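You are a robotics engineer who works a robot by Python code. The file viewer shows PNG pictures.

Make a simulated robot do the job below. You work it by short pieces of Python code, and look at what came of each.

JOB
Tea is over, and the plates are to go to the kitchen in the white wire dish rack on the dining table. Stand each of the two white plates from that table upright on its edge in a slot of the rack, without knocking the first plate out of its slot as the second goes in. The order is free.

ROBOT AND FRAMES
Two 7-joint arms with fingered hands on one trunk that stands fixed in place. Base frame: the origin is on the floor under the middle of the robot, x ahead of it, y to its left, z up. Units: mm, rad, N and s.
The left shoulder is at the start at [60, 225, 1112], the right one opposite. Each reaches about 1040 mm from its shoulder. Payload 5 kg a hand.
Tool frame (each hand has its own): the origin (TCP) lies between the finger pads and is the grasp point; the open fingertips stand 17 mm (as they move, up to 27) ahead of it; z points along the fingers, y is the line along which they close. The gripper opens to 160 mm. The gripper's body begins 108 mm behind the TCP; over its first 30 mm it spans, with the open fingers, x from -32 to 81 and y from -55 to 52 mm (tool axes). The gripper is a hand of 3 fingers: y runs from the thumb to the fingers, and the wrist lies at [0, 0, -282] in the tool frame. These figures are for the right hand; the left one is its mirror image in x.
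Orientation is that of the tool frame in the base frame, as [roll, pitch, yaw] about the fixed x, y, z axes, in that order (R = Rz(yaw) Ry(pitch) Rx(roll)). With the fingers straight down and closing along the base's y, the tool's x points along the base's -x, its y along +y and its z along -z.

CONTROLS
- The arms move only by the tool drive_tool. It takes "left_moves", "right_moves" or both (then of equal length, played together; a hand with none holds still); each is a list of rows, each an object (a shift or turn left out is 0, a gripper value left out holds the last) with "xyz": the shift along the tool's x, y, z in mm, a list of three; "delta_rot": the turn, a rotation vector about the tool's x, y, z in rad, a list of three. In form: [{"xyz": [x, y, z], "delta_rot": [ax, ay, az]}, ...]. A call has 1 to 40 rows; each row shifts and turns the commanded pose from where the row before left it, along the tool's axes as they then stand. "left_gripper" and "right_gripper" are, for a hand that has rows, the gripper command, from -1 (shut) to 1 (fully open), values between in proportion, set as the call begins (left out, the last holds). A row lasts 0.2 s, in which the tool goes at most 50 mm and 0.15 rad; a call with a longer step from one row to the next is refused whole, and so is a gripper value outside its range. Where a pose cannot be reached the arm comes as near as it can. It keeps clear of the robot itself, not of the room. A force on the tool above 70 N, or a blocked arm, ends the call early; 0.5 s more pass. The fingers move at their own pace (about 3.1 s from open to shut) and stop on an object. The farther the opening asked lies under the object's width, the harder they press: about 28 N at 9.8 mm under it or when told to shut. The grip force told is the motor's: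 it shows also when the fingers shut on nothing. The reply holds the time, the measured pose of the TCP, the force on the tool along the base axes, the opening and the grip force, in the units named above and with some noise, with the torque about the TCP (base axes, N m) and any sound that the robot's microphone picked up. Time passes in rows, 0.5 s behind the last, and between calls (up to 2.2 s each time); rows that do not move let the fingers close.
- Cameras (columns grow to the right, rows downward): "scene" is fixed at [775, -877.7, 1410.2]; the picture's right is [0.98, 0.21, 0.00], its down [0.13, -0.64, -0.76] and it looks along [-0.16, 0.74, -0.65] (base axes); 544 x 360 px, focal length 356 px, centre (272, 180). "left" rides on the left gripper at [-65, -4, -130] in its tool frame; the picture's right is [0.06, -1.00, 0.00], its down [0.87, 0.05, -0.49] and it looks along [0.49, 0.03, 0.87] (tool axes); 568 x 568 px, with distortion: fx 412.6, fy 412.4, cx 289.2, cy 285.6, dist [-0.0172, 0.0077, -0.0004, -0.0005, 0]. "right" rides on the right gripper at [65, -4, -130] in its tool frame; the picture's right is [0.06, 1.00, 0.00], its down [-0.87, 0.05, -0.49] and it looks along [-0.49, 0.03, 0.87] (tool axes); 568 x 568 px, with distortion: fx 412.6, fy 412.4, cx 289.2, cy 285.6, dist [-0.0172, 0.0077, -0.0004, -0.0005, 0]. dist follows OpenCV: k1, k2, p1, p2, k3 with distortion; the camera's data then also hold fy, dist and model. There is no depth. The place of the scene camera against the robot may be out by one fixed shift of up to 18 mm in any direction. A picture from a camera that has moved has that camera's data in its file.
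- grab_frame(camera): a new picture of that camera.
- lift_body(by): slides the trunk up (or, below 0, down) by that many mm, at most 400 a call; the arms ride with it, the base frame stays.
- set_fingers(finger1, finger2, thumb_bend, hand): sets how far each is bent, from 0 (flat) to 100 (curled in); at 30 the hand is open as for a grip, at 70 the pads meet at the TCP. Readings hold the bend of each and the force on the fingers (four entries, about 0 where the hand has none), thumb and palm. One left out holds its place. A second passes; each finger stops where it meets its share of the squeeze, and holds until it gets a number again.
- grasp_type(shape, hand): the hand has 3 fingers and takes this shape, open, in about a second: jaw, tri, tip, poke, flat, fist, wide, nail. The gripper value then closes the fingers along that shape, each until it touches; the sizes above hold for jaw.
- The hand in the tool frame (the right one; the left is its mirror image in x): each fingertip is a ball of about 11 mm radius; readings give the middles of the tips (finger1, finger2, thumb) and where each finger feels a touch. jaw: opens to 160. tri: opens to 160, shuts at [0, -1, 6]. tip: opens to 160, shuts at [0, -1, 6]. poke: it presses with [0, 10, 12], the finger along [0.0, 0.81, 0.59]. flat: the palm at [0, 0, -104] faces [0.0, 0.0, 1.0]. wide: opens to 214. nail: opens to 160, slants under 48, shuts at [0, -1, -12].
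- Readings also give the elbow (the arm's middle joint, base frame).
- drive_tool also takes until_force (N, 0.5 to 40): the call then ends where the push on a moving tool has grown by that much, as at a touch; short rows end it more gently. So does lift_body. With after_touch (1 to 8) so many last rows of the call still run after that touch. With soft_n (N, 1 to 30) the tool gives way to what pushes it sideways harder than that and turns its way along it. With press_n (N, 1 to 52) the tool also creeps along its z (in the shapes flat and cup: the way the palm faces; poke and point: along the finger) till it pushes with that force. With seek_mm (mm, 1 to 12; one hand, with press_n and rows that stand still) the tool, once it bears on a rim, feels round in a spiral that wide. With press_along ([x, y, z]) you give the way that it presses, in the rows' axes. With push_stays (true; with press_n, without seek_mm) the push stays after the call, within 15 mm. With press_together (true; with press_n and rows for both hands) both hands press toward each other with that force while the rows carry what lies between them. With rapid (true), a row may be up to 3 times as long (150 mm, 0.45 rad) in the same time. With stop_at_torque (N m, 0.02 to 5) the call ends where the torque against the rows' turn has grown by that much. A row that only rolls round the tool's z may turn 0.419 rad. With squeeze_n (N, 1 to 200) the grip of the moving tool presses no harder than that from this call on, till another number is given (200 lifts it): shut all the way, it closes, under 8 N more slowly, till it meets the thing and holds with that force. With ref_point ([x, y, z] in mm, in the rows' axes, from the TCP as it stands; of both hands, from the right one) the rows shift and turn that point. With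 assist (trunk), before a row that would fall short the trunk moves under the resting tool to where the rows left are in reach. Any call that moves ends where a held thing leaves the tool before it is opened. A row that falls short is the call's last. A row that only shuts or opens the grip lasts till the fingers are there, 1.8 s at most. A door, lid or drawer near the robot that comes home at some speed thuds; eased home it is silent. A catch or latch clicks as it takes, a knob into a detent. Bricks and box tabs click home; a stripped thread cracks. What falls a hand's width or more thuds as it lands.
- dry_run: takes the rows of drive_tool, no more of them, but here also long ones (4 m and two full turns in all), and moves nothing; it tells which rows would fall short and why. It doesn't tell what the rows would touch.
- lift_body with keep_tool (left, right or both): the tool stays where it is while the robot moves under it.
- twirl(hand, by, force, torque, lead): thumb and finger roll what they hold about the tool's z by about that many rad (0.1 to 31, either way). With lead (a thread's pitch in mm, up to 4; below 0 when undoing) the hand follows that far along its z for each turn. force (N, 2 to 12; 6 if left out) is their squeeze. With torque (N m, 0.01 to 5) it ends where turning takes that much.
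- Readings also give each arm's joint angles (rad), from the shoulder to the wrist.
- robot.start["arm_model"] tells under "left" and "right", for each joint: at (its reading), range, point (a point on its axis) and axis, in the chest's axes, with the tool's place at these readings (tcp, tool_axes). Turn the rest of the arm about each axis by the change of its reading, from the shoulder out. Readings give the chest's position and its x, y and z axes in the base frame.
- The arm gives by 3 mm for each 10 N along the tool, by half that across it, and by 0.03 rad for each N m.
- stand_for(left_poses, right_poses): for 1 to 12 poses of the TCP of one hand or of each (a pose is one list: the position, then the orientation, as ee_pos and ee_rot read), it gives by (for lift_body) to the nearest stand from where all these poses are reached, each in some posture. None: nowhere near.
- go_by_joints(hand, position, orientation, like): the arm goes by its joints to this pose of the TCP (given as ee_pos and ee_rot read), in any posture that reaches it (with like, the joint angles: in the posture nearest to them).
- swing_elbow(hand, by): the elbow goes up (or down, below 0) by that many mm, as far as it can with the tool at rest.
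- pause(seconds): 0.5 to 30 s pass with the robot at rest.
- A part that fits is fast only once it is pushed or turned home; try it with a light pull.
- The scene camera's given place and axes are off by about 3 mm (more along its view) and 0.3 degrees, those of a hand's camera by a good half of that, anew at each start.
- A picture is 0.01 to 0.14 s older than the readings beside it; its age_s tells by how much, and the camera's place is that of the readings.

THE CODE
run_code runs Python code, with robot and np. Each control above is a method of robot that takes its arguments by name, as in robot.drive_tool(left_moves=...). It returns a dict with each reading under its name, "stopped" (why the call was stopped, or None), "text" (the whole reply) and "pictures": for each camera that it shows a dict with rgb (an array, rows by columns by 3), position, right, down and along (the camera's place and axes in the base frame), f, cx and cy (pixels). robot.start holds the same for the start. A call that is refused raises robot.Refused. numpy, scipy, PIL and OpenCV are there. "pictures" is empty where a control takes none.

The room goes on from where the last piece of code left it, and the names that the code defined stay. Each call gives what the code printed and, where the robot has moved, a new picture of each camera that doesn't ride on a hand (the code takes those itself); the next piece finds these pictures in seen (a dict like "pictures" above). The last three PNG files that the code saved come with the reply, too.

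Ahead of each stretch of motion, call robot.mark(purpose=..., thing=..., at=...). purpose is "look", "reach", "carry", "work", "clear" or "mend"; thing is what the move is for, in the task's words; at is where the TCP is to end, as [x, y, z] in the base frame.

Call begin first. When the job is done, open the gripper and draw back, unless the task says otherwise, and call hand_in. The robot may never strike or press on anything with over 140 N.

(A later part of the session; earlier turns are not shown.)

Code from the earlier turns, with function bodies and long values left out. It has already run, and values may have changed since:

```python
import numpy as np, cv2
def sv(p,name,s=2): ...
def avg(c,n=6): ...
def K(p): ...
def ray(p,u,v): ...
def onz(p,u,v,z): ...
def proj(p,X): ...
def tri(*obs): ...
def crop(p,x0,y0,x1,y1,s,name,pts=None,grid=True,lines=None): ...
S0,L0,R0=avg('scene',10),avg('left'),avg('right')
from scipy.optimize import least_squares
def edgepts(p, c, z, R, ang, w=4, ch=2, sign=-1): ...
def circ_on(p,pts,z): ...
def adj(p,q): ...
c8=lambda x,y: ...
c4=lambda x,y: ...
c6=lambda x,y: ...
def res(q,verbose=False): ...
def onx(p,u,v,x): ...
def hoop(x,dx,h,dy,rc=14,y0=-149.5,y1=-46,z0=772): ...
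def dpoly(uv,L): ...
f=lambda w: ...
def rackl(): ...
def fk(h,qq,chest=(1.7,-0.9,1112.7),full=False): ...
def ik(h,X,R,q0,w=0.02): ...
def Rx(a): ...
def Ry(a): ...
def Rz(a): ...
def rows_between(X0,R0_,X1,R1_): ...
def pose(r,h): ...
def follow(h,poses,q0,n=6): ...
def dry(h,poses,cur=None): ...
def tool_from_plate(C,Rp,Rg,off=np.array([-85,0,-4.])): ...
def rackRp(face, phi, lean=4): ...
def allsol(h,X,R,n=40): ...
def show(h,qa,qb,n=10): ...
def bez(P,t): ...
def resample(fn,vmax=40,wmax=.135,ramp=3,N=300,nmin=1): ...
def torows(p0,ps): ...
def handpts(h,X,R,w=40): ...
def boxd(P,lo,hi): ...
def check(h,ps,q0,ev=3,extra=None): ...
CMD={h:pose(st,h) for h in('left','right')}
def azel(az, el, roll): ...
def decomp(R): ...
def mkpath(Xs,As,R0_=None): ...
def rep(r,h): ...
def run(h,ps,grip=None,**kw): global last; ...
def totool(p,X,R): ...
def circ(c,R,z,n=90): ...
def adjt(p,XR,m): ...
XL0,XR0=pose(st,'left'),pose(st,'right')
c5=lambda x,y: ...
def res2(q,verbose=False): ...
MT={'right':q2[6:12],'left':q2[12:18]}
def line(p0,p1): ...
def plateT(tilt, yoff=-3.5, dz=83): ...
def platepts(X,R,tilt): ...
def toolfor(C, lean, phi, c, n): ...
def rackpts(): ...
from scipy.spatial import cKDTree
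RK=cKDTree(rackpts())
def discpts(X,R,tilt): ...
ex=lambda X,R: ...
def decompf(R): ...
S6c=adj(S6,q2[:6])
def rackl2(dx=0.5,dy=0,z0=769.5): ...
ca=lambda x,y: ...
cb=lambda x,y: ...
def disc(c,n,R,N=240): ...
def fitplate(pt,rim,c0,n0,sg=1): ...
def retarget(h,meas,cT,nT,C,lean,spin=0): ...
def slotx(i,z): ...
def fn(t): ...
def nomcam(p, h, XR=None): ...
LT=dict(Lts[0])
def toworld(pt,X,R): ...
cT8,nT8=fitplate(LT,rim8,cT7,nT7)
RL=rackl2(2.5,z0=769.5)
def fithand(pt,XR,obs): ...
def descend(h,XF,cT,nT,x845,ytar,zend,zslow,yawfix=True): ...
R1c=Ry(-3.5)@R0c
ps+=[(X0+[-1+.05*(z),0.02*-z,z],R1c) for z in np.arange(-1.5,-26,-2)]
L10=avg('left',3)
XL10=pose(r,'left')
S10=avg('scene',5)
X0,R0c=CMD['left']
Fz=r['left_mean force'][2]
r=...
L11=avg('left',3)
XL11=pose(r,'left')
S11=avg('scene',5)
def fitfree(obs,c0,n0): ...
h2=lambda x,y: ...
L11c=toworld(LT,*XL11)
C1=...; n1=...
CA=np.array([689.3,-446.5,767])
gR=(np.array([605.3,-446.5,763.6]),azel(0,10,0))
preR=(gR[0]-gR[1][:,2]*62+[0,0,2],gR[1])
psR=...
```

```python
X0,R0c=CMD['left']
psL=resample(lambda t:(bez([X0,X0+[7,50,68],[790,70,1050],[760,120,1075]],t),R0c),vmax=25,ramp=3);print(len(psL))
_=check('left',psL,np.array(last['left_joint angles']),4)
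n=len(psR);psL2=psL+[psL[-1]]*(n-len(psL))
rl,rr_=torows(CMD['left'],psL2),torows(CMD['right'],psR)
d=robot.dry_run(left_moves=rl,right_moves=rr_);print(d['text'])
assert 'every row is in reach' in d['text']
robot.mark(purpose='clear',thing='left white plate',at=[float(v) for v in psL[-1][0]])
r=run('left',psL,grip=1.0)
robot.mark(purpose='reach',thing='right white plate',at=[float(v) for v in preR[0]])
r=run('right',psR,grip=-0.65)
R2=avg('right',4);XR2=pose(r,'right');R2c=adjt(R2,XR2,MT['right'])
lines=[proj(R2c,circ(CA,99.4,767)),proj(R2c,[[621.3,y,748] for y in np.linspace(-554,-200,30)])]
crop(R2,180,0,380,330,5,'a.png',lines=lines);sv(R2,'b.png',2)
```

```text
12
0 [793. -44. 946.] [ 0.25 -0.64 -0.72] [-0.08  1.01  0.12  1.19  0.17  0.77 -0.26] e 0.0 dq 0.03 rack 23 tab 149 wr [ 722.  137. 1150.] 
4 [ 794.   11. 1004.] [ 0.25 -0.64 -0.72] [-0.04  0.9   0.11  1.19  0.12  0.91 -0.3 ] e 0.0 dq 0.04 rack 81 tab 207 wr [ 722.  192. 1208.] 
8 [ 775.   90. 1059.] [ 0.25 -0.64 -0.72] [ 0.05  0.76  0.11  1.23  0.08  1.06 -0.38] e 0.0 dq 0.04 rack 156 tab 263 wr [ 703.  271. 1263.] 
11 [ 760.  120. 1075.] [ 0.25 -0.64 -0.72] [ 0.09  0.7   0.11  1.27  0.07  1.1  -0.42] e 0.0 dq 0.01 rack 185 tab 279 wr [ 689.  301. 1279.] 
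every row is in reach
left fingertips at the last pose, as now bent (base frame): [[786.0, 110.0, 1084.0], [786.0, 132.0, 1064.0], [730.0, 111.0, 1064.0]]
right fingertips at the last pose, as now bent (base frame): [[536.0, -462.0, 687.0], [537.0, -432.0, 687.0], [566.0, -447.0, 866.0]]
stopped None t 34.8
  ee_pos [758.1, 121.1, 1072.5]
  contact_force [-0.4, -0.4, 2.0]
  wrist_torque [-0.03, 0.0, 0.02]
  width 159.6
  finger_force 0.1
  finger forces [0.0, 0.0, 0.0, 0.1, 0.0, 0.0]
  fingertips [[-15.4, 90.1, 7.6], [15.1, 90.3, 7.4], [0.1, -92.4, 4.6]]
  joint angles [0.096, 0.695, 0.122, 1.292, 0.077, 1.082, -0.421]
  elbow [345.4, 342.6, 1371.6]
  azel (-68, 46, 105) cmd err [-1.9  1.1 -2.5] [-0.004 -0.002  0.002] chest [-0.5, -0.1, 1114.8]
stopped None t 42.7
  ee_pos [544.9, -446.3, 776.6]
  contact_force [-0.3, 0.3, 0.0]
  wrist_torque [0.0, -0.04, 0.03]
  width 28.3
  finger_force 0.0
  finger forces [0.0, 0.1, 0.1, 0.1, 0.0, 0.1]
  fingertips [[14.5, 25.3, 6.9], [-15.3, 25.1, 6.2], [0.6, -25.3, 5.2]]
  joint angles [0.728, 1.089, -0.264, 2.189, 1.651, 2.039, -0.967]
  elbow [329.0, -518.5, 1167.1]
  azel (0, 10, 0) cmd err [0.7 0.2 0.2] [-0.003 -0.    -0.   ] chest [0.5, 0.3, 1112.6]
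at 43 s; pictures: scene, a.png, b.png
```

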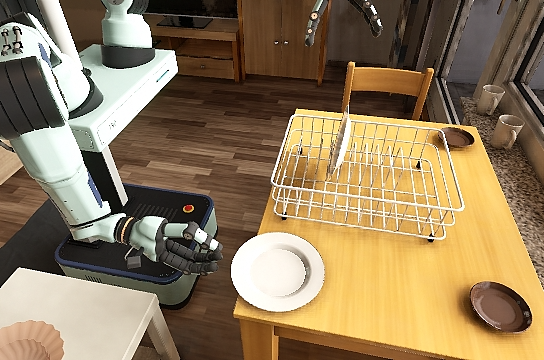

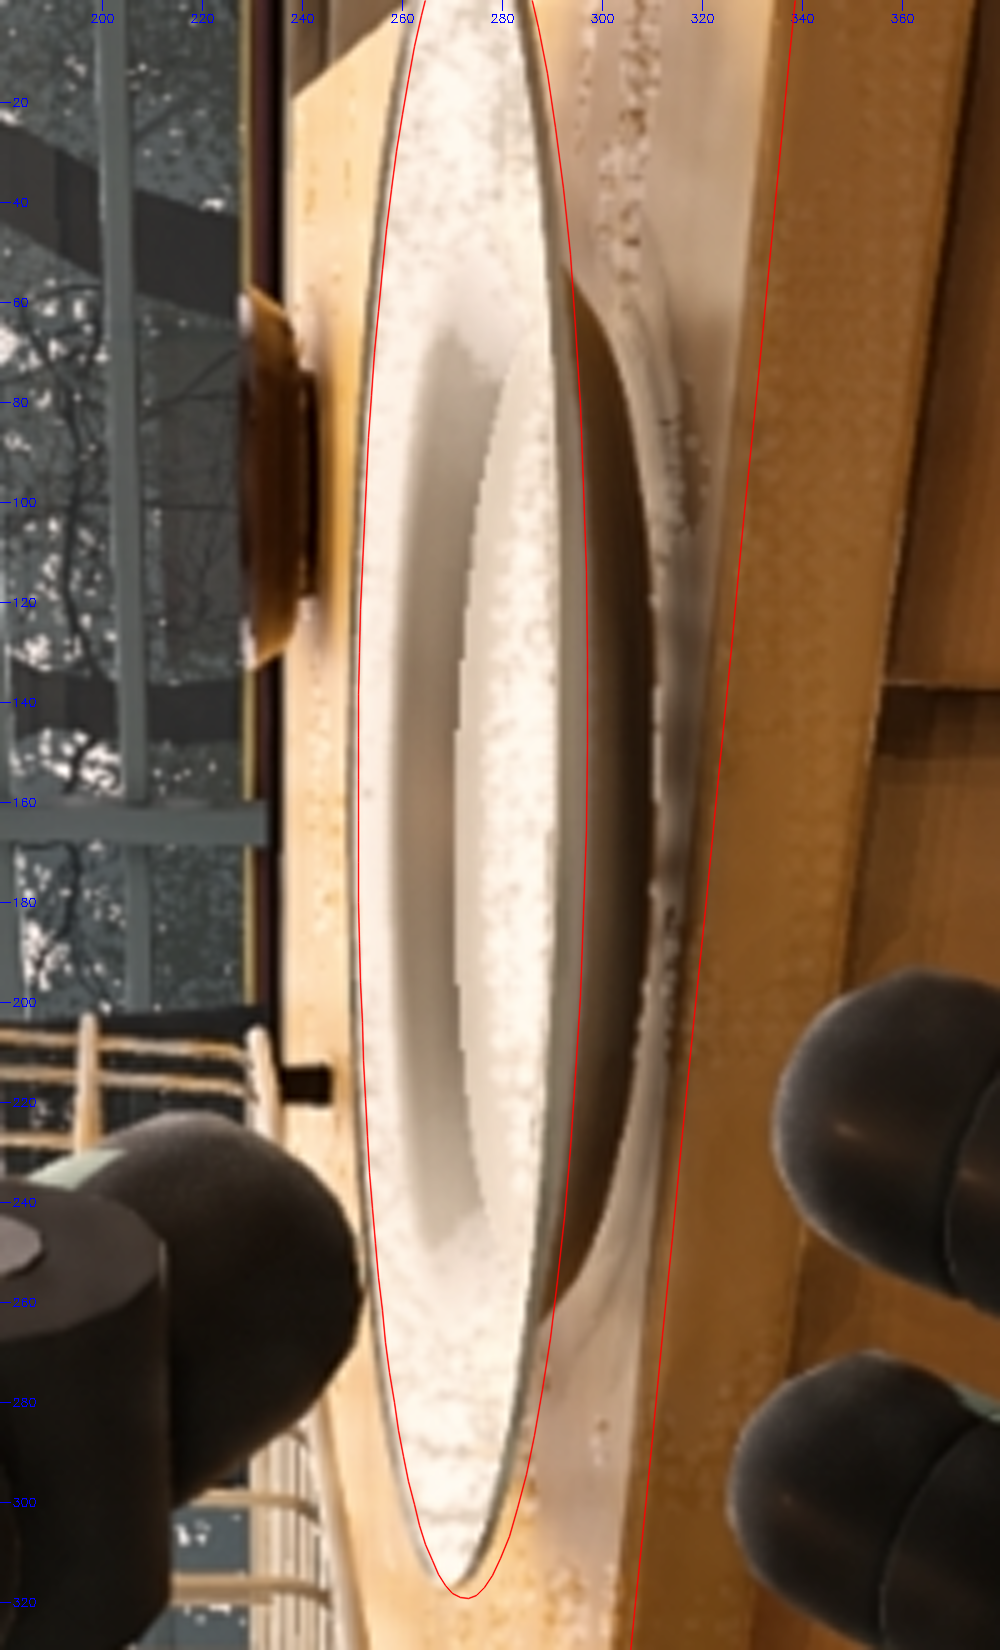

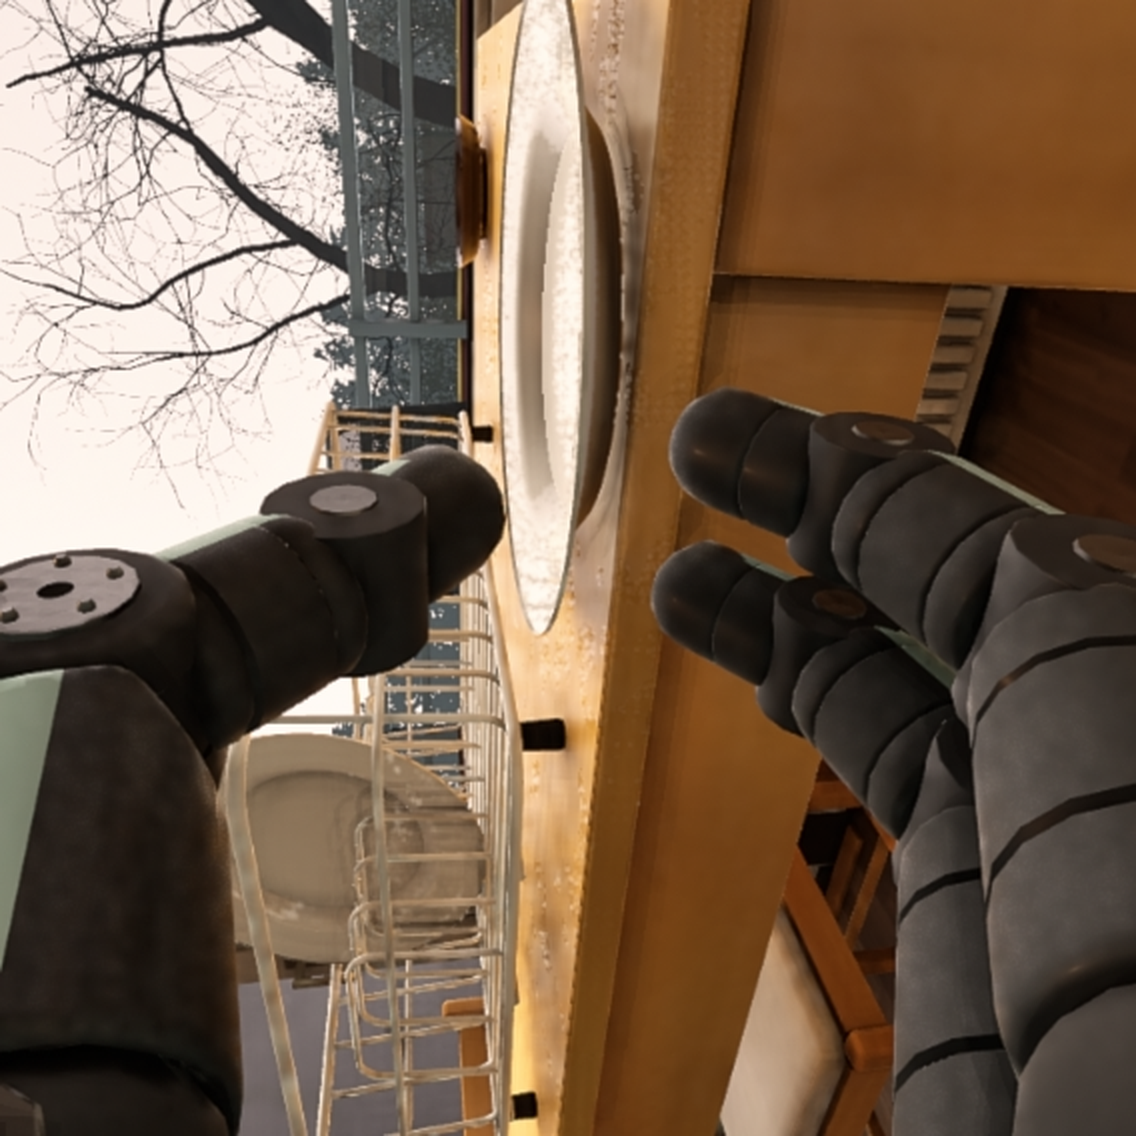

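```python
gR=(np.array([604.8,-446.5,764.0]),azel(0,10,0))
robot.mark(purpose='reach',thing='right white plate',at=[float(v) for v in gR[0]])
r=run('right',resample(line(CMD['right'],gR),vmax=14,ramp=2))
if not r['stopped'] and np.linalg.norm(r['right_contact_force'])<3:
    r=run('right',[CMD['right']]*2,grip=-1)
    R4=avg('right',2);sv(R4,'a.png',2)
    if r['right_finger_force']>20 and 2<r['right_width']<8 and np.linalg.norm(r['right_contact_force'])<6:
        upR=(np.array([602.5,-446.5,806.]),azel(0,0,0))
        robot.mark(purpose='carry',thing='right white plate',at=[float(v) for v in upR[0]])
        r=run('right',resample(line(CMD['right'],upR),vmax=8,wmax=.04,ramp=2))
        R5=avg('right',2);sv(R5,'b.png',2)
```

```text
stopped None t 44.3
  ee_pos [605.7, -446.6, 764.6]
  contact_force [-0.8, -0.7, -0.3]
  wrist_torque [0.0, 0.01, 0.0]
  width 28.5
  finger_force 0.1
  finger forces [0.5, 0.2, 0.0, 0.0, 0.0, 0.0]
  fingertips [[15.8, 24.3, 5.8], [-14.8, 24.7, 6.1], [0.6, -25.3, 5.2]]
  joint angles [0.63, 1.124, -0.257, 2.054, 1.826, 1.911, -0.81]
  elbow [359.1, -488.0, 1162.6]
  azel (0, 10, 0) cmd err [ 0.9 -0.1  0.6] [-0.003 -0.     0.002] chest [0.5, 0.3, 1112.6]
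  right_touch [[18.2, 23.7, 18.4], None, None]
stopped None t 46.2
  ee_pos [606.1, -446.7, 763.9]
  contact_force [0.1, -0.2, 1.3]
  wrist_torque [0.03, 0.05, -0.05]
  width 3.6
  finger_force 28.1
  finger forces [11.7, 9.8, 0.0, 0.0, 22.5, 0.0]
  fingertips [[14.7, 7.7, 5.0], [-15.0, 8.0, 4.6], [-0.4, -12.6, 3.5]]
  joint angles [0.627, 1.121, -0.257, 2.056, 1.831, 1.908, -0.808]
  elbow [360.0, -490.8, 1168.2]
  azel (0, 10, 0) cmd err [ 1.3 -0.2 -0.1] [-0.005  0.002  0.002] chest [0.5, 0.3, 1112.6]
  right_touch [[14.9, -0.3, 5.5], [-14.3, -0.3, 4.8], [0.3, -3.2, 3.7]]
stopped None t 48.1
  ee_pos [603.6, -446.8, 805.5]
  contact_force [0.5, 0.3, -1.8]
  wrist_torque [0.0, 0.24, 0.03]
  width 3.4
  finger_force 27.7
  finger forces [13.6, 13.0, 0.0, 0.1, 24.1, 0.1]
  fingertips [[14.7, 7.7, 5.0], [-15.0, 8.0, 4.6], [0.2, -12.3, 4.2]]
  joint angles [0.714, 1.126, -0.176, 2.054, 1.634, 2.114, -0.986]
  elbow [341.2, -510.4, 1154.0]
  azel (0, 0, 0) cmd err [ 1.1 -0.3 -0.5] [-0.001  0.    -0.005] chest [0.7, 0.2, 1112.6]
  right_touch [[14.4, 1.8, 9.4], [-13.6, 0.9, 8.3], [-0.2, -4.0, 1.4]]
at 48 s; pictures: scene, a.png, b.png
```

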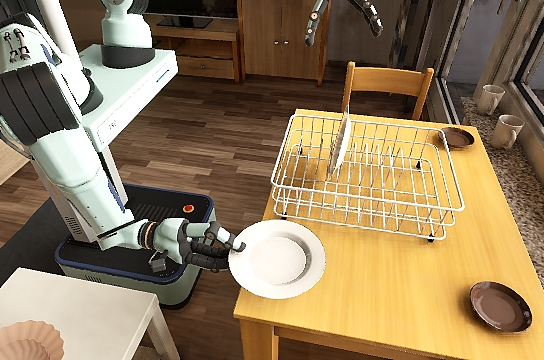

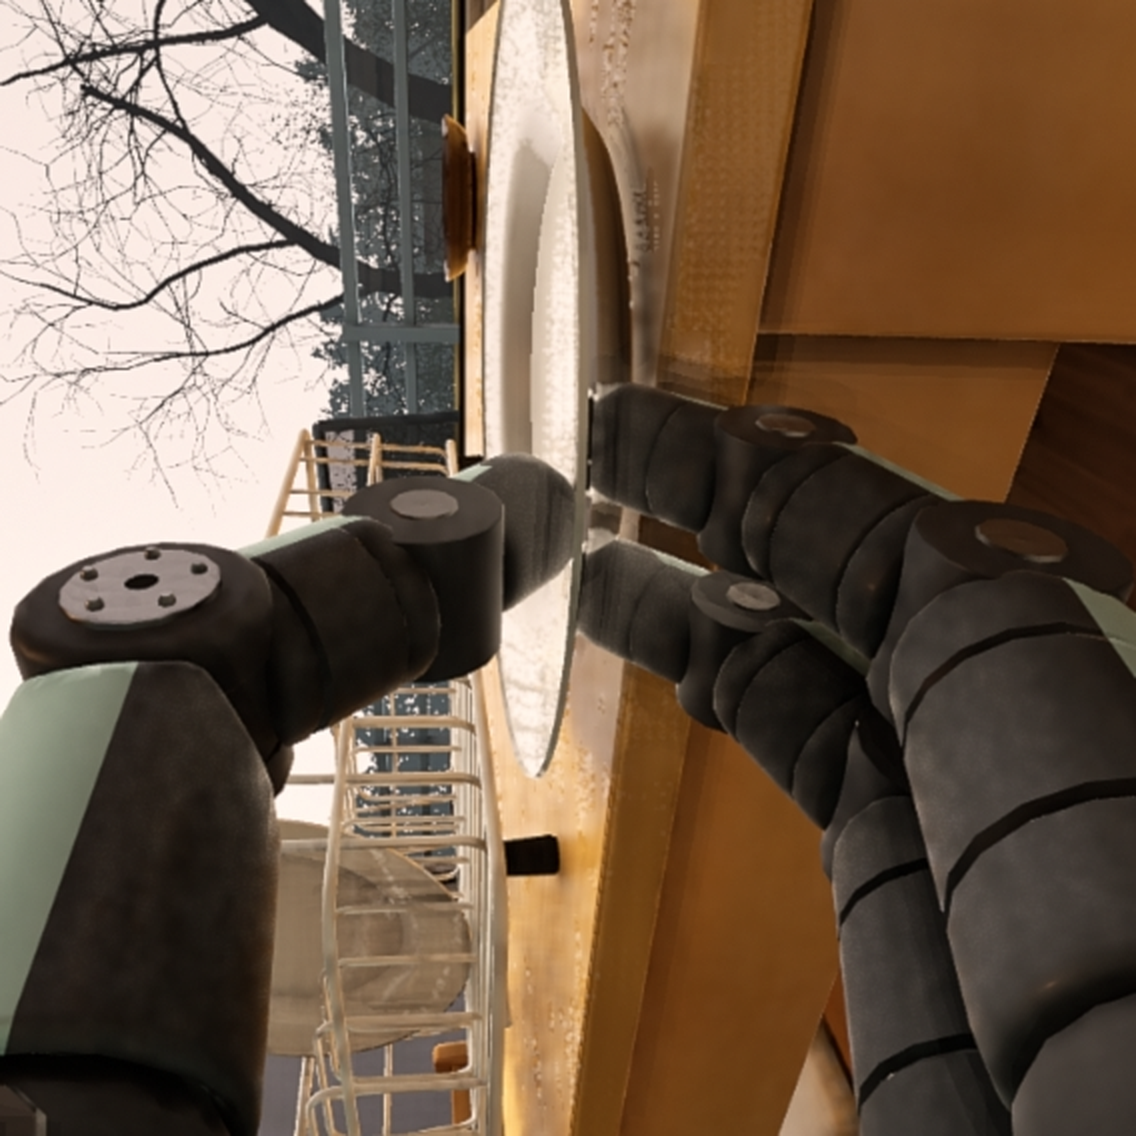

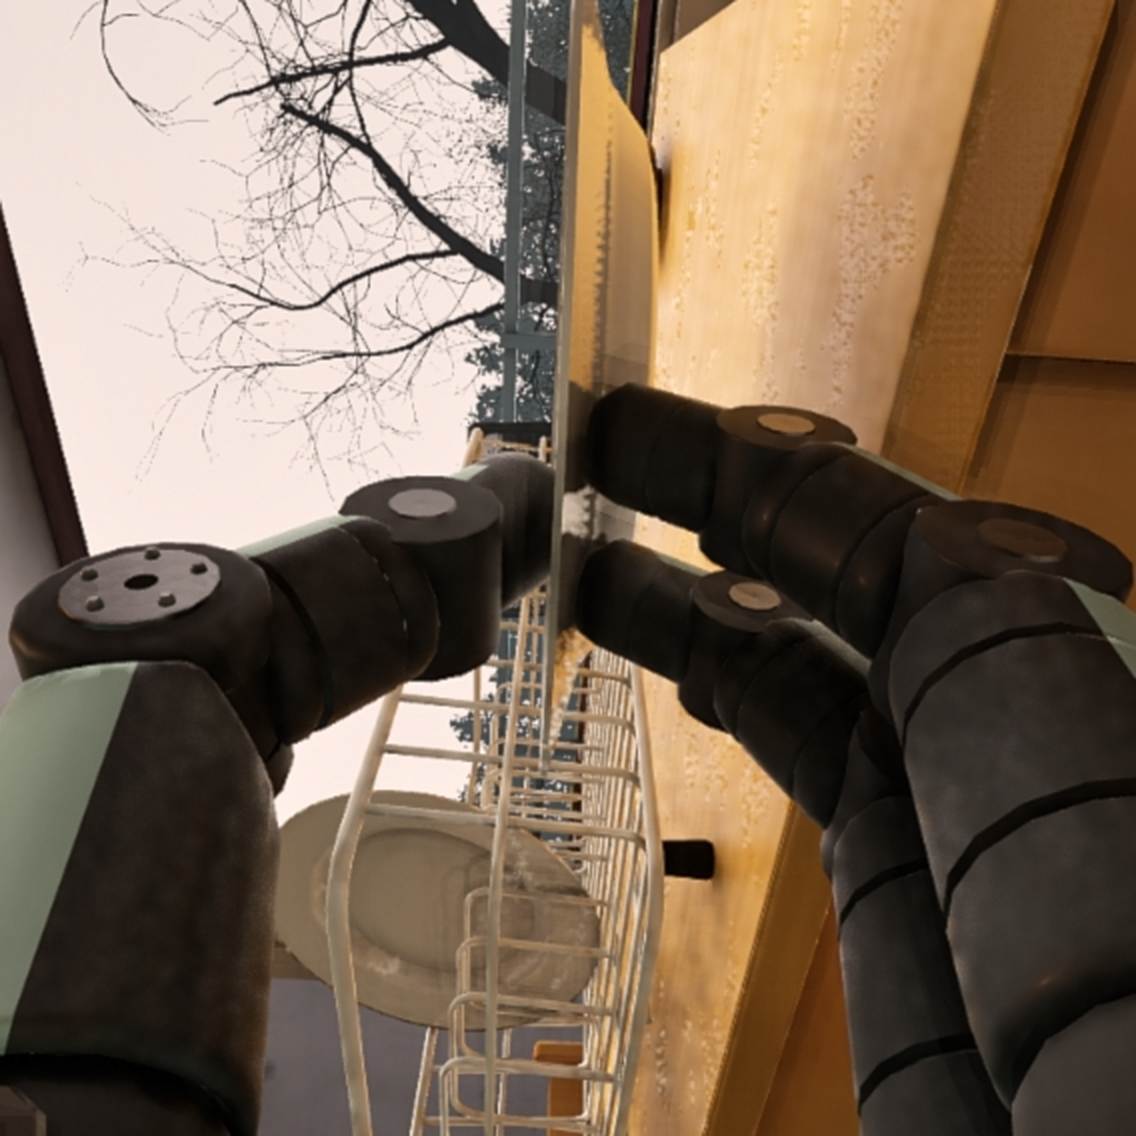

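```python
P1=np.concatenate([disc(C1,n1,99.4,120),disc(C1-4*n1,n1,80,90),disc(C1-19*n1,n1,55,60),disc(C1-14*n1,n1,30,30)]);K1=cKDTree(P1)
def fingerpts(X,R,w=4):
    y=w/2+9;P=[]
    for x,s in[(15,1),(-15,1),(0,-1)]:
        ch=np.array([[x,s*y,6],[x,s*(y+17),-19],[x,s*(y/2+43),-55],[x,s*45,-108]])
        for a,b in zip(ch[:-1],ch[1:]):P+=list(np.linspace(a,b,6))
    return X+np.array(P)@R.T
exR=lambda X,R:('pl-rack',round(min(RK.query(discpts(X,R,t))[0].min() for t in(-3,17))),'pl-P1',round(min(K1.query(discpts(X,R,t))[0].min() for t in(-3,17))),'f-P1',round(K1.query(fingerpts(X,R))[0].min()-13),'ymax',round(discpts(X,R,5)[:,1].max()),decomp(R))
c_,n_,_=plateT(15);c_=c_+[-3,3,0]
hovR=toolfor([slotx(1,972)+5,-104,972],4.5,-28,c_,n_);print(hovR[0],decomp(hovR[1]))
fin=(hovR[0]+[-10,0,-100],hovR[1]);print('final',exR(*fin),K1.query(fingerpts(*fin,w=34))[0].min()-13)
qa=np.array(last['right_joint angles'])
for Xs,As in [([[585,-450,1010],[620,-250,1075]],[(3,-15,-8),(105,-10,-55)]),([[580,-455,1020],[610,-270,1075]],[(5,-8,-8),(95,0,-55)])]:
    fn=mkpath([CMD['right'][0]]+Xs+[hovR[0]],[(0,0,0)]+As+[decompf(hovR[1])])
    ps=resample(fn,vmax=28,wmax=.10);print(len(ps))
    _=check('right',ps,qa,3,exR)
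```

```text
[ 743.863 -140.533 1046.538] (67, 61, -108)
final ('pl-rack', 2, 'pl-P1', 6, 'f-P1', 27, 'ymax', -2, (67, 61, -108)) 14.247289679195731
33
0 [ 602. -447.  813.] [1.   0.   0.01] [ 0.72  1.11 -0.18  2.06  1.62  2.12 -0.99] e 0.0 dq 0.02 rack 110 tab 20 wr [ 320. -447.  810.] ('pl-rack', 49, 'pl-P1', 165, 'f-P1', 280, 'ymax', -347, (0, -1, 0))
3 [ 599. -439.  874.] [0.99 0.09 0.08] [ 0.73  1.   -0.18  2.12  1.49  2.12 -1.05] e 0.0 dq 0.06 rack 104 tab 81 wr [ 318. -464.  852.] ('pl-rack', 29, 'pl-P1', 151, 'f-P1', 272, 'ymax', -332, (5, -5, -5))
6 [ 600. -411.  941.] [0.94 0.33 0.12] [ 0.69  0.85 -0.23  2.11  1.3   2.03 -1.01] e 0.0 dq 0.06 rack 80 tab 126 wr [ 336. -503.  908.] ('pl-rack', 58, 'pl-P1', 123, 'f-P1', 257, 'ymax', -283, (19, -7, -14))
9 [ 608. -377.  982.] [0.83 0.55 0.1 ] [ 0.62  0.76 -0.27  2.02  1.13  1.94 -0.95] e 0.0 dq 0.05 rack 74 tab 158 wr [ 375. -533.  954.] ('pl-rack', 82, 'pl-P1', 103, 'f-P1', 241, 'ymax', -230, (34, -6, -25))
12 [ 618. -341. 1010.] [0.68 0.73 0.04] [ 0.54  0.71 -0.28  1.91  0.98  1.86 -0.9 ] e 0.0 dq 0.05 rack 84 tab 184 wr [ 427. -548.  999.] ('pl-rack', 91, 'pl-P1', 92, 'f-P1', 221, 'ymax', -180, (47, -2, -36))
15 [ 632. -304. 1030.] [ 0.52  0.85 -0.05] [ 0.45  0.68 -0.28  1.78  0.84  1.79 -0.88] e 0.0 dq 0.04 rack 101 tab 212 wr [ 486. -545. 1045.] ('pl-rack', 86, 'pl-P1', 90, 'f-P1', 199, 'ymax', -134, (59, 3, -47))
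18 [ 649. -268. 1042.] [ 0.38  0.91 -0.18] [ 0.35  0.67 -0.27  1.66  0.73  1.71 -0.88] e 0.0 dq 0.04 rack 114 tab 239 wr [ 542. -525. 1093.] ('pl-rack', 73, 'pl-P1', 89, 'f-P1', 176, 'ymax', -93, (67, 10, -59))
21 [ 668. -234. 1050.] [ 0.27  0.9  -0.33] [ 0.23  0.66 -0.28  1.56  0.63  1.61 -0.88] e 0.0 dq 0.04 rack 124 tab 250 wr [ 591. -488. 1144.] ('pl-rack', 60, 'pl-P1', 82, 'f-P1', 150, 'ymax', -59, (73, 19, -70))
24 [ 689. -202. 1053.] [ 0.22  0.83 -0.51] [ 0.1   0.66 -0.3   1.47  0.53  1.47 -0.85] e 0.0 dq 0.05 rack 132 tab 258 wr [ 628. -437. 1196.] ('pl-rack', 51, 'pl-P1', 63, 'f-P1', 125, 'ymax', -31, (76, 30, -82))
27 [ 713. -172. 1052.] [ 0.2   0.7  -0.68] [-0.07  0.66 -0.36  1.4   0.41  1.32 -0.77] e 0.0 dq 0.06 rack 134 tab 260 wr [ 657. -369. 1245.] ('pl-rack', 49, 'pl-P1', 39, 'f-P1', 99, 'ymax', -12, (74, 43, -94))
30 [ 737. -147. 1048.] [ 0.2   0.51 -0.83] [-0.26  0.72 -0.46  1.3   0.25  1.24 -0.61] e 0.0 dq 0.05 rack 128 tab 254 wr [ 682. -292. 1284.] ('pl-rack', 34, 'pl-P1', 16, 'f-P1', 77, 'ymax', -3, (69, 57, -105))
32 [ 744. -141. 1047.] [ 0.19  0.45 -0.87] [-0.31  0.75 -0.49  1.26  0.19  1.25 -0.56] e 0.0 dq 0.02 rack 127 tab 253 wr [ 690. -268. 1292.] ('pl-rack', 30, 'pl-P1', 10, 'f-P1', 72, 'ymax', -2, (67, 61, -108))
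33
0 [ 602. -447.  813.] [1. 0. 0.] [ 0.71  1.11 -0.18  2.07  1.62  2.11 -0.99] e 0.0 dq 0.01 rack 110 tab 20 wr [ 320. -448.  812.] ('pl-rack', 49, 'pl-P1', 165, 'f-P1', 280, 'ymax', -347, (0, 0, 0))
3 [ 597. -442.  874.] [1.   0.08 0.04] [ 0.7   0.97 -0.21  2.15  1.54  2.08 -1.  ] e 0.0 dq 0.07 rack 108 tab 80 wr [ 316. -466.  864.] ('pl-rack', 32, 'pl-P1', 154, 'f-P1', 276, 'ymax', -335, (5, -2, -4))
6 [ 597. -417.  944.] [0.95 0.31 0.04] [ 0.64  0.79 -0.29  2.16  1.37  1.95 -0.93] e 0.0 dq 0.06 rack 89 tab 137 wr [ 329. -504.  932.] ('pl-rack', 56, 'pl-P1', 129, 'f-P1', 266, 'ymax', -291, (18, -2, -14))
9 [ 602. -386.  985.] [0.85 0.52 0.  ] [ 0.56  0.68 -0.34  2.08  1.21  1.83 -0.86] e 0.0 dq 0.05 rack 84 tab 169 wr [ 362. -533.  984.] ('pl-rack', 77, 'pl-P1', 106, 'f-P1', 252, 'ymax', -243, (31, 0, -24))
12 [ 612. -352. 1013.] [ 0.72  0.69 -0.06] [ 0.48  0.62 -0.36  1.98  1.05  1.74 -0.82] e 0.0 dq 0.05 rack 89 tab 194 wr [ 408. -546. 1030.] ('pl-rack', 83, 'pl-P1', 90, 'f-P1', 235, 'ymax', -197, (44, 4, -35))
15 [ 625. -318. 1031.] [ 0.58  0.8  -0.15] [ 0.39  0.6  -0.35  1.86  0.91  1.67 -0.8 ] e 0.0 dq 0.04 rack 100 tab 219 wr [ 462. -543. 1075.] ('pl-rack', 78, 'pl-P1', 82, 'f-P1', 214, 'ymax', -154, (54, 9, -46))
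18 [ 641. -282. 1044.] [ 0.44  0.86 -0.27] [ 0.3   0.59 -0.35  1.75  0.79  1.59 -0.8 ] e 0.0 dq 0.04 rack 114 tab 240 wr [ 516. -524. 1119.] ('pl-rack', 67, 'pl-P1', 78, 'f-P1', 190, 'ymax', -115, (63, 15, -57))
21 [ 660. -247. 1051.] [ 0.33  0.85 -0.4 ] [ 0.19  0.59 -0.34  1.64  0.68  1.5  -0.8 ] e 0.0 dq 0.04 rack 124 tab 250 wr [ 566. -488. 1163.] ('pl-rack', 55, 'pl-P1', 73, 'f-P1', 163, 'ymax', -78, (69, 24, -69))
24 [ 682. -213. 1053.] [ 0.26  0.8  -0.55] [ 0.06  0.6  -0.35  1.54  0.56  1.39 -0.78] e 0.0 dq 0.05 rack 132 tab 258 wr [ 609. -437. 1208.] ('pl-rack', 49, 'pl-P1', 62, 'f-P1', 135, 'ymax', -47, (72, 33, -81))
27 [ 708. -179. 1052.] [ 0.22  0.68 -0.7 ] [-0.1   0.64 -0.39  1.44  0.42  1.28 -0.72] e 0.0 dq 0.06 rack 135 tab 261 wr [ 647. -370. 1250.] ('pl-rack', 45, 'pl-P1', 40, 'f-P1', 105, 'ymax', -22, (72, 45, -93))
30 [ 736. -149. 1048.] [ 0.2   0.51 -0.84] [-0.26  0.71 -0.46  1.31  0.25  1.23 -0.6 ] e 0.0 dq 0.05 rack 129 tab 255 wr [ 680. -292. 1284.] ('pl-rack', 34, 'pl-P1', 17, 'f-P1', 78, 'ymax', -5, (69, 57, -105))
32 [ 744. -141. 1047.] [ 0.19  0.45 -0.87] [-0.31  0.75 -0.49  1.26  0.19  1.24 -0.56] e 0.0 dq 0.02 rack 127 tab 253 wr [ 690. -268. 1292.] ('pl-rack', 30, 'pl-P1', 10, 'f-P1', 72, 'ymax', -2, (67, 61, -108))
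at 48 s; pictures: none, as the robot has not moved
```

```python
fn=mkpath([CMD['right'][0],[585,-460,1010],[620,-250,1075],hovR[0]],[(0,0,0),(0,-15,-8),(105,-10,-55),decompf(hovR[1])])
ps=resample(fn,vmax=28,wmax=.10);print(len(ps),min(exR(*p)[1] for p in ps),[round(K1.query(discpts(*hovR,t))[0].min()) for t in(8,12,16)])
d=robot.dry_run(right_moves=torows(CMD['right'],ps));print(d['text'])
assert 'every row is in reach' in d['text']
robot.mark(purpose='carry',thing='right white plate',at=[float(v) for v in hovR[0]])
r=run('right',ps)
R6=avg('right',4);XR6=pose(r,'right');S12=avg('scene',5)
Rts=[totool(adjt(a,b,MT['right']),*b) for a,b in[(R0,XR0),(R2,XR2),(R6,XR6)]]
RT=dict(Rts[0])
for k in['position','right','down','along']:RT[k]=np.mean([p[k] for p in Rts],0)
for p in Rts:print(p['position'])
R6c=toworld(RT,*XR6)
crop(R6,180,0,330,420,4,'a.png')
crop(R6,80,80,400,420,5,'b.png',lines=[proj(R6c,l) for l in RL])
crop(S12,280,60,370,190,10,'c.png')
```

```text
33 30 [33, 41, 49]
every row is in reach
right fingertips at the last pose, as now bent (base frame): [[754.0, -127.0, 1051.0], [753.0, -153.0, 1037.0], [734.0, -138.0, 1042.0]]
stopped None t 55.3
  ee_pos [744.7, -141.6, 1047.0]
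  contact_force [-0.3, 0.8, -2.3]
  wrist_torque [-0.09, -0.01, -0.01]
  width 2.6
  finger_force 28.5
  finger forces [10.6, 11.7, 0.0, 0.1, 22.8, 0.0]
  fingertips [[14.7, 7.7, 5.0], [-15.0, 8.0, 4.6], [-0.2, -11.4, 4.0]]
  joint angles [-0.309, 0.749, -0.492, 1.262, 0.195, 1.236, -0.562]
  elbow [353.2, -249.1, 1393.1]
  azel (66, 61, -109) cmd err [ 0.8 -1.1  0.5] [-0.002 -0.004 -0.004] chest [0.3, -0.6, 1113.6]
  right_touch [[14.6, 0.7, 4.4], [-15.1, 1.1, 4.6], [0.0, -2.5, 3.6]]
[  65.577   -3.363 -129.661]
[  66.052   -4.902 -129.121]
[  65.721   -3.819 -129.145]
at 55 s; pictures: scene, a.png, b.png, c.png
```

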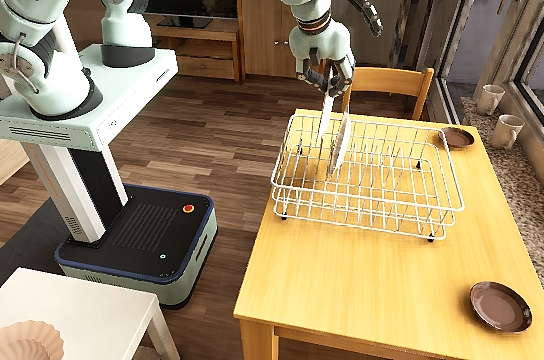

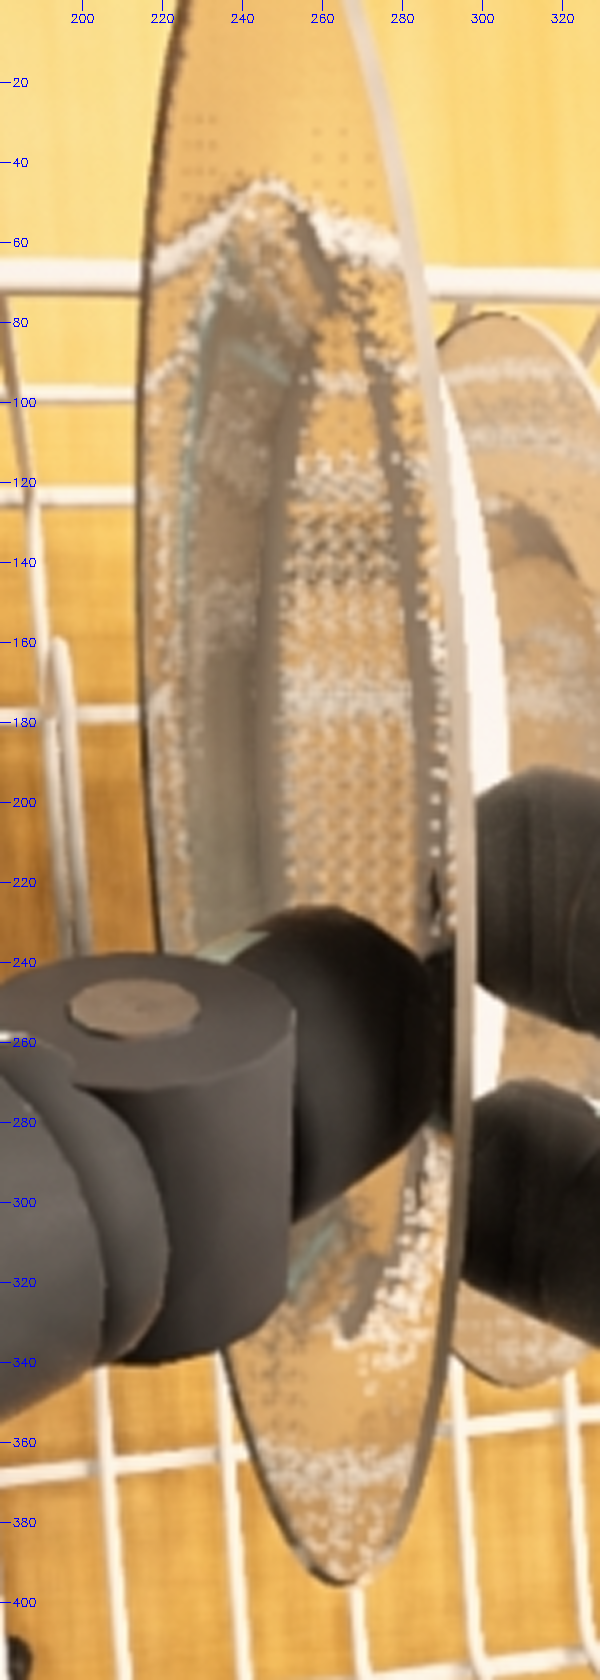

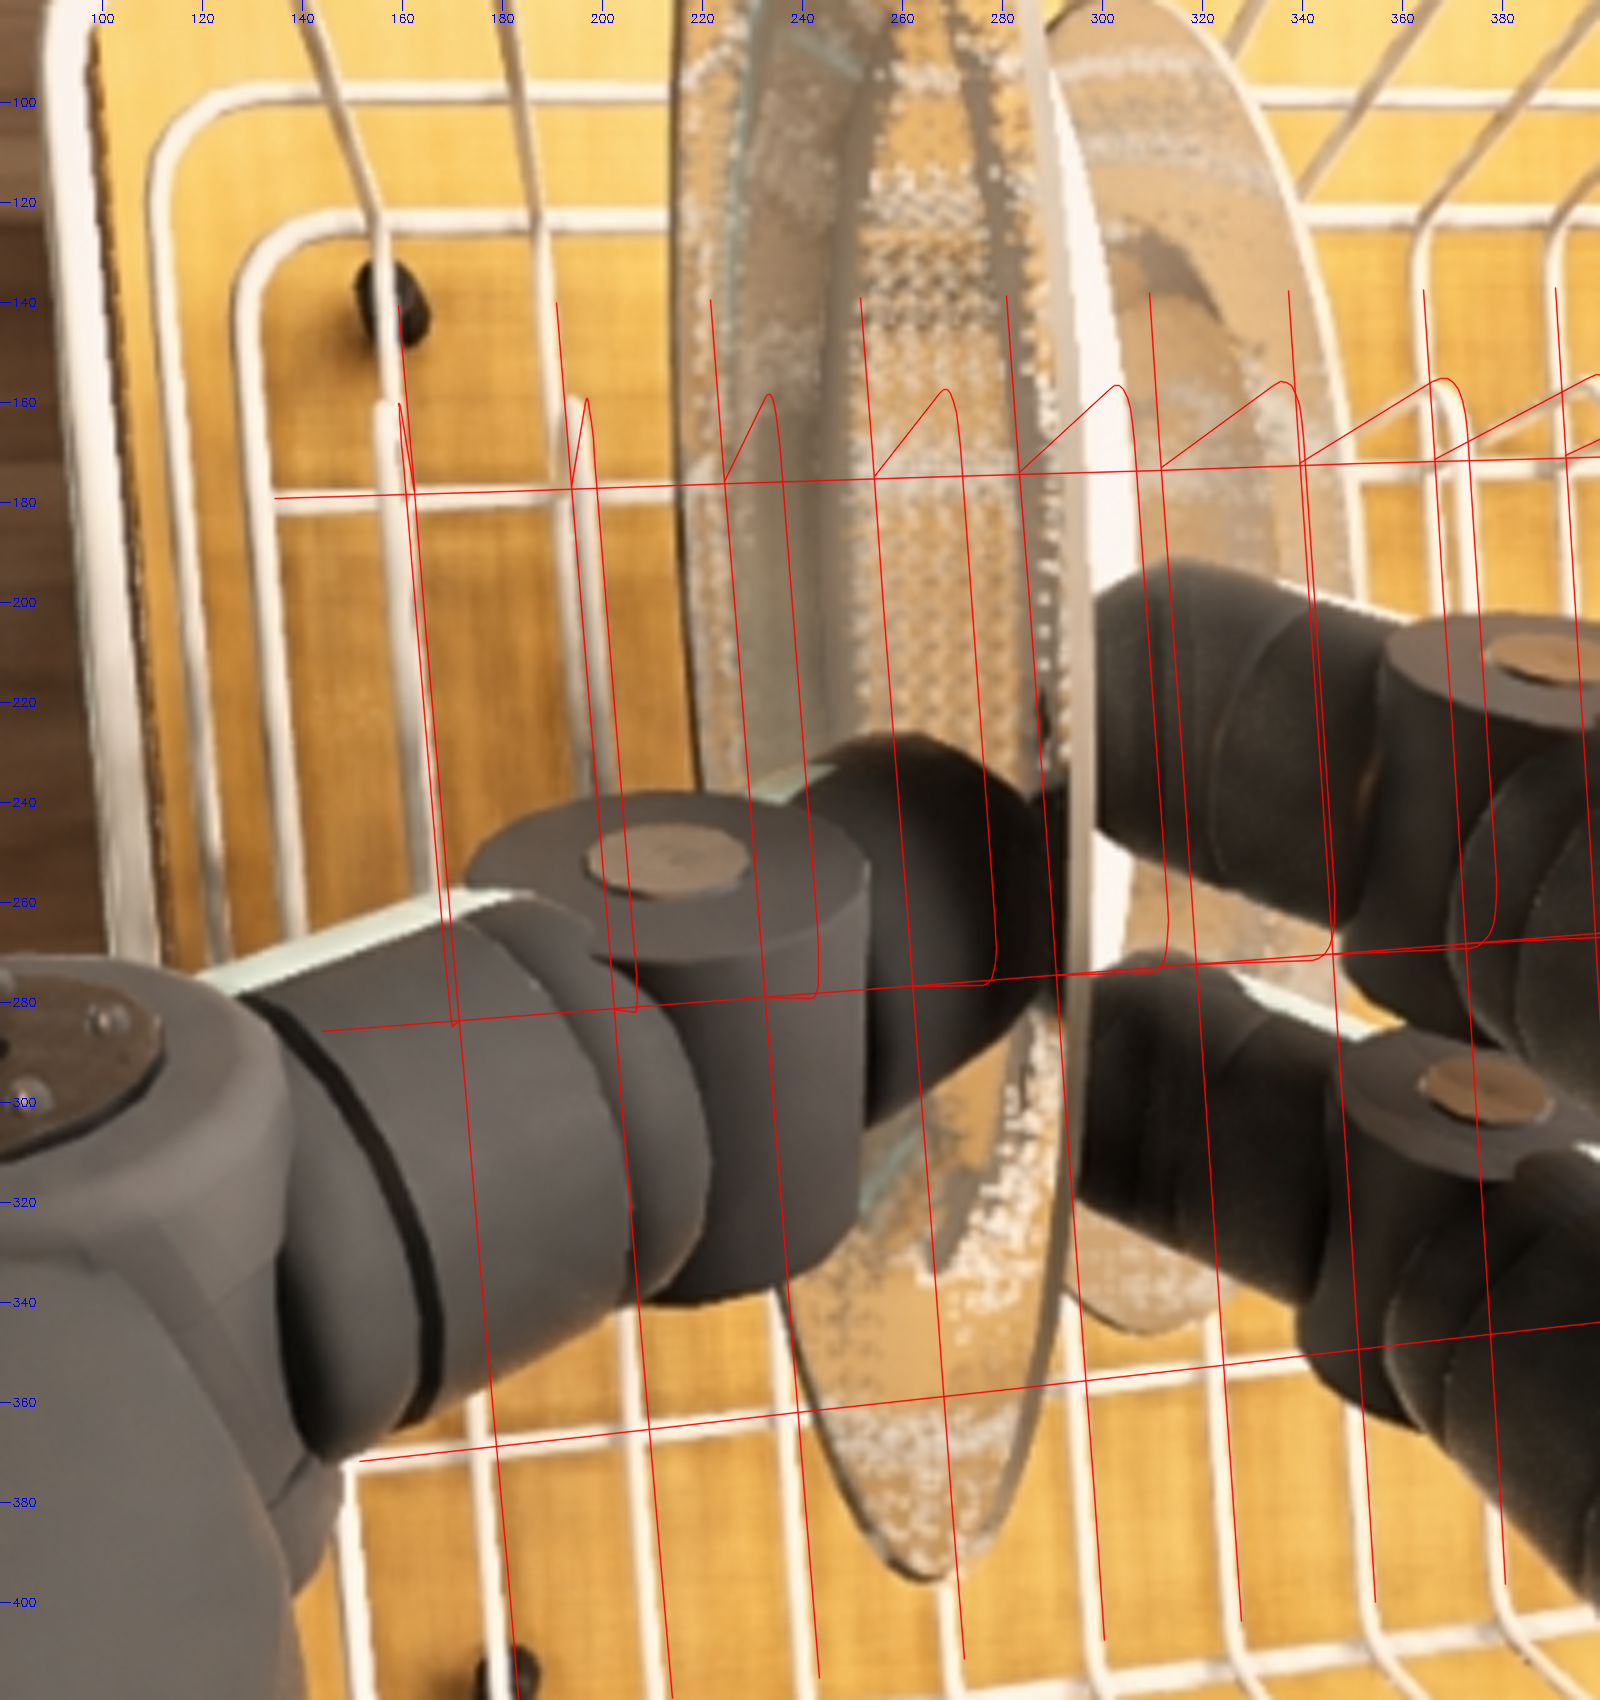

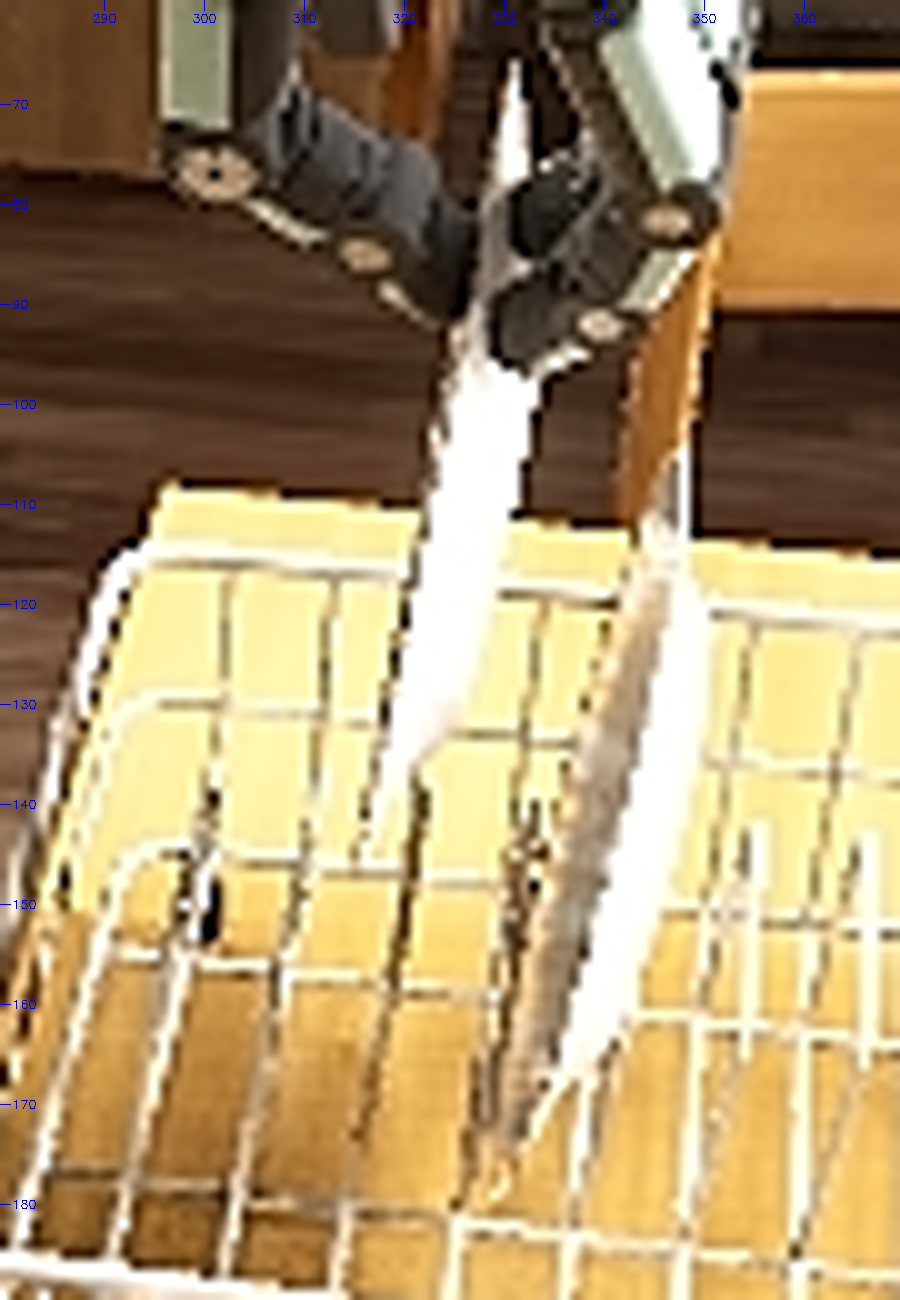

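```python
cra=lambda x,y:(180+(x+.5)/4-.5,(y+.5)/4-.5)
crb=lambda x,y:(80+(x+.5)/5-.5,80+(y+.5)/5-.5)
rimR=[cra(*a) for a in [(176,2),(157,150),(140,300),(135,500),(141,740),(159,945),(218,1352),(258,1470),(300,1555),(340,1587),(382,1555),(418,1450),(440,1330),(455,1150),(457,950),(447,700),(424,420),(390,190),(347,2)]]
cR,nR=fitplate(RT,rimR,c_,n_);print(cR,nR,np.degrees(np.arcsin(nR[[0,2]])))
obsR=[(13+0,crb(385,320)),(13+1,crb(546,330)),(13+8,crb(1422,330)),(13+9,crb(1556,330)),(13+0,crb(489,1600)),(13+1,crb(650,1600)),(13+2,crb(802,1600)),(13+4,crb(1088,1600)),(13+5,crb(1229,1600)),(13+6,crb(1362,1580)),(0,crb(414,780)),(1,crb(586,680)),(6,crb(1454,540)),(12,crb(320,506)),(12,crb(640,494)),(12,crb(1520,468)),(10,crb(410,1462)),(10,crb(720,1427)),(10,crb(1280,1365))]
XFR=fithand(RT,XR6,obsR)
for XR in (CMD['right'],XR6,XFR):
    Cw=XR[0]+XR[1]@cR;nw=XR[1]@nR;D=disc(Cw,nw,99.4);print('world',Cw,nw,D[D[:,2].argmin()])
crop(S12,280,60,370,190,10,'c.png',lines=[proj(S6c,disc(Cw,nw,99.4)),proj(S6c,disc(Cw-19*nw,nw,55)),proj(S6c,disc(C1,n1,99.4))]+[proj(S6c,l) for l in RL[1:3]])
crop(R6,80,80,400,420,5,'b.png',lines=[proj(toworld(RT,*XFR),l) for l in RL]+[proj(RT,disc(cR,nR,99.4)),proj(toworld(RT,*XFR),disc(C1,n1,99.4))])
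```

```text
res [0.2 1.2 0.2 0.3 0.5 0.1 1.1 0.3 0.7 0.3 0.1 0.2 0.6 0.6 0.1 0.7 0.5 0.3 0.5 0.2 2.3]
[ -4.144 -26.655  79.952] [-0.004 -0.961 -0.278] [ -0.231 -16.141]
handfit [-8.072 -8.652  9.053  0.033 -0.047 -0.019] [  8.2   9.   19.5  15.3   2.2   0.2   1.2   1.7   3.5   4.7   1.5   3.2  11.4   4.1   3.5   0.    0.6   2.2   7.9  -5.4  -5.8   6.    8.2 -11.7
  -4.9]
world [ 732.844 -104.696  970.945] [-0.995 -0.013  0.094] [ 723.502 -105.471  871.988]
world [ 734.142 -105.886  971.283] [-0.996 -0.008  0.09 ] [ 725.195 -106.615  872.289]
world [ 730.325 -111.916  981.148] [-0.999  0.009  0.043] [ 726.019 -112.531  881.843]
at 55 s; pictures: c.png, b.png
```

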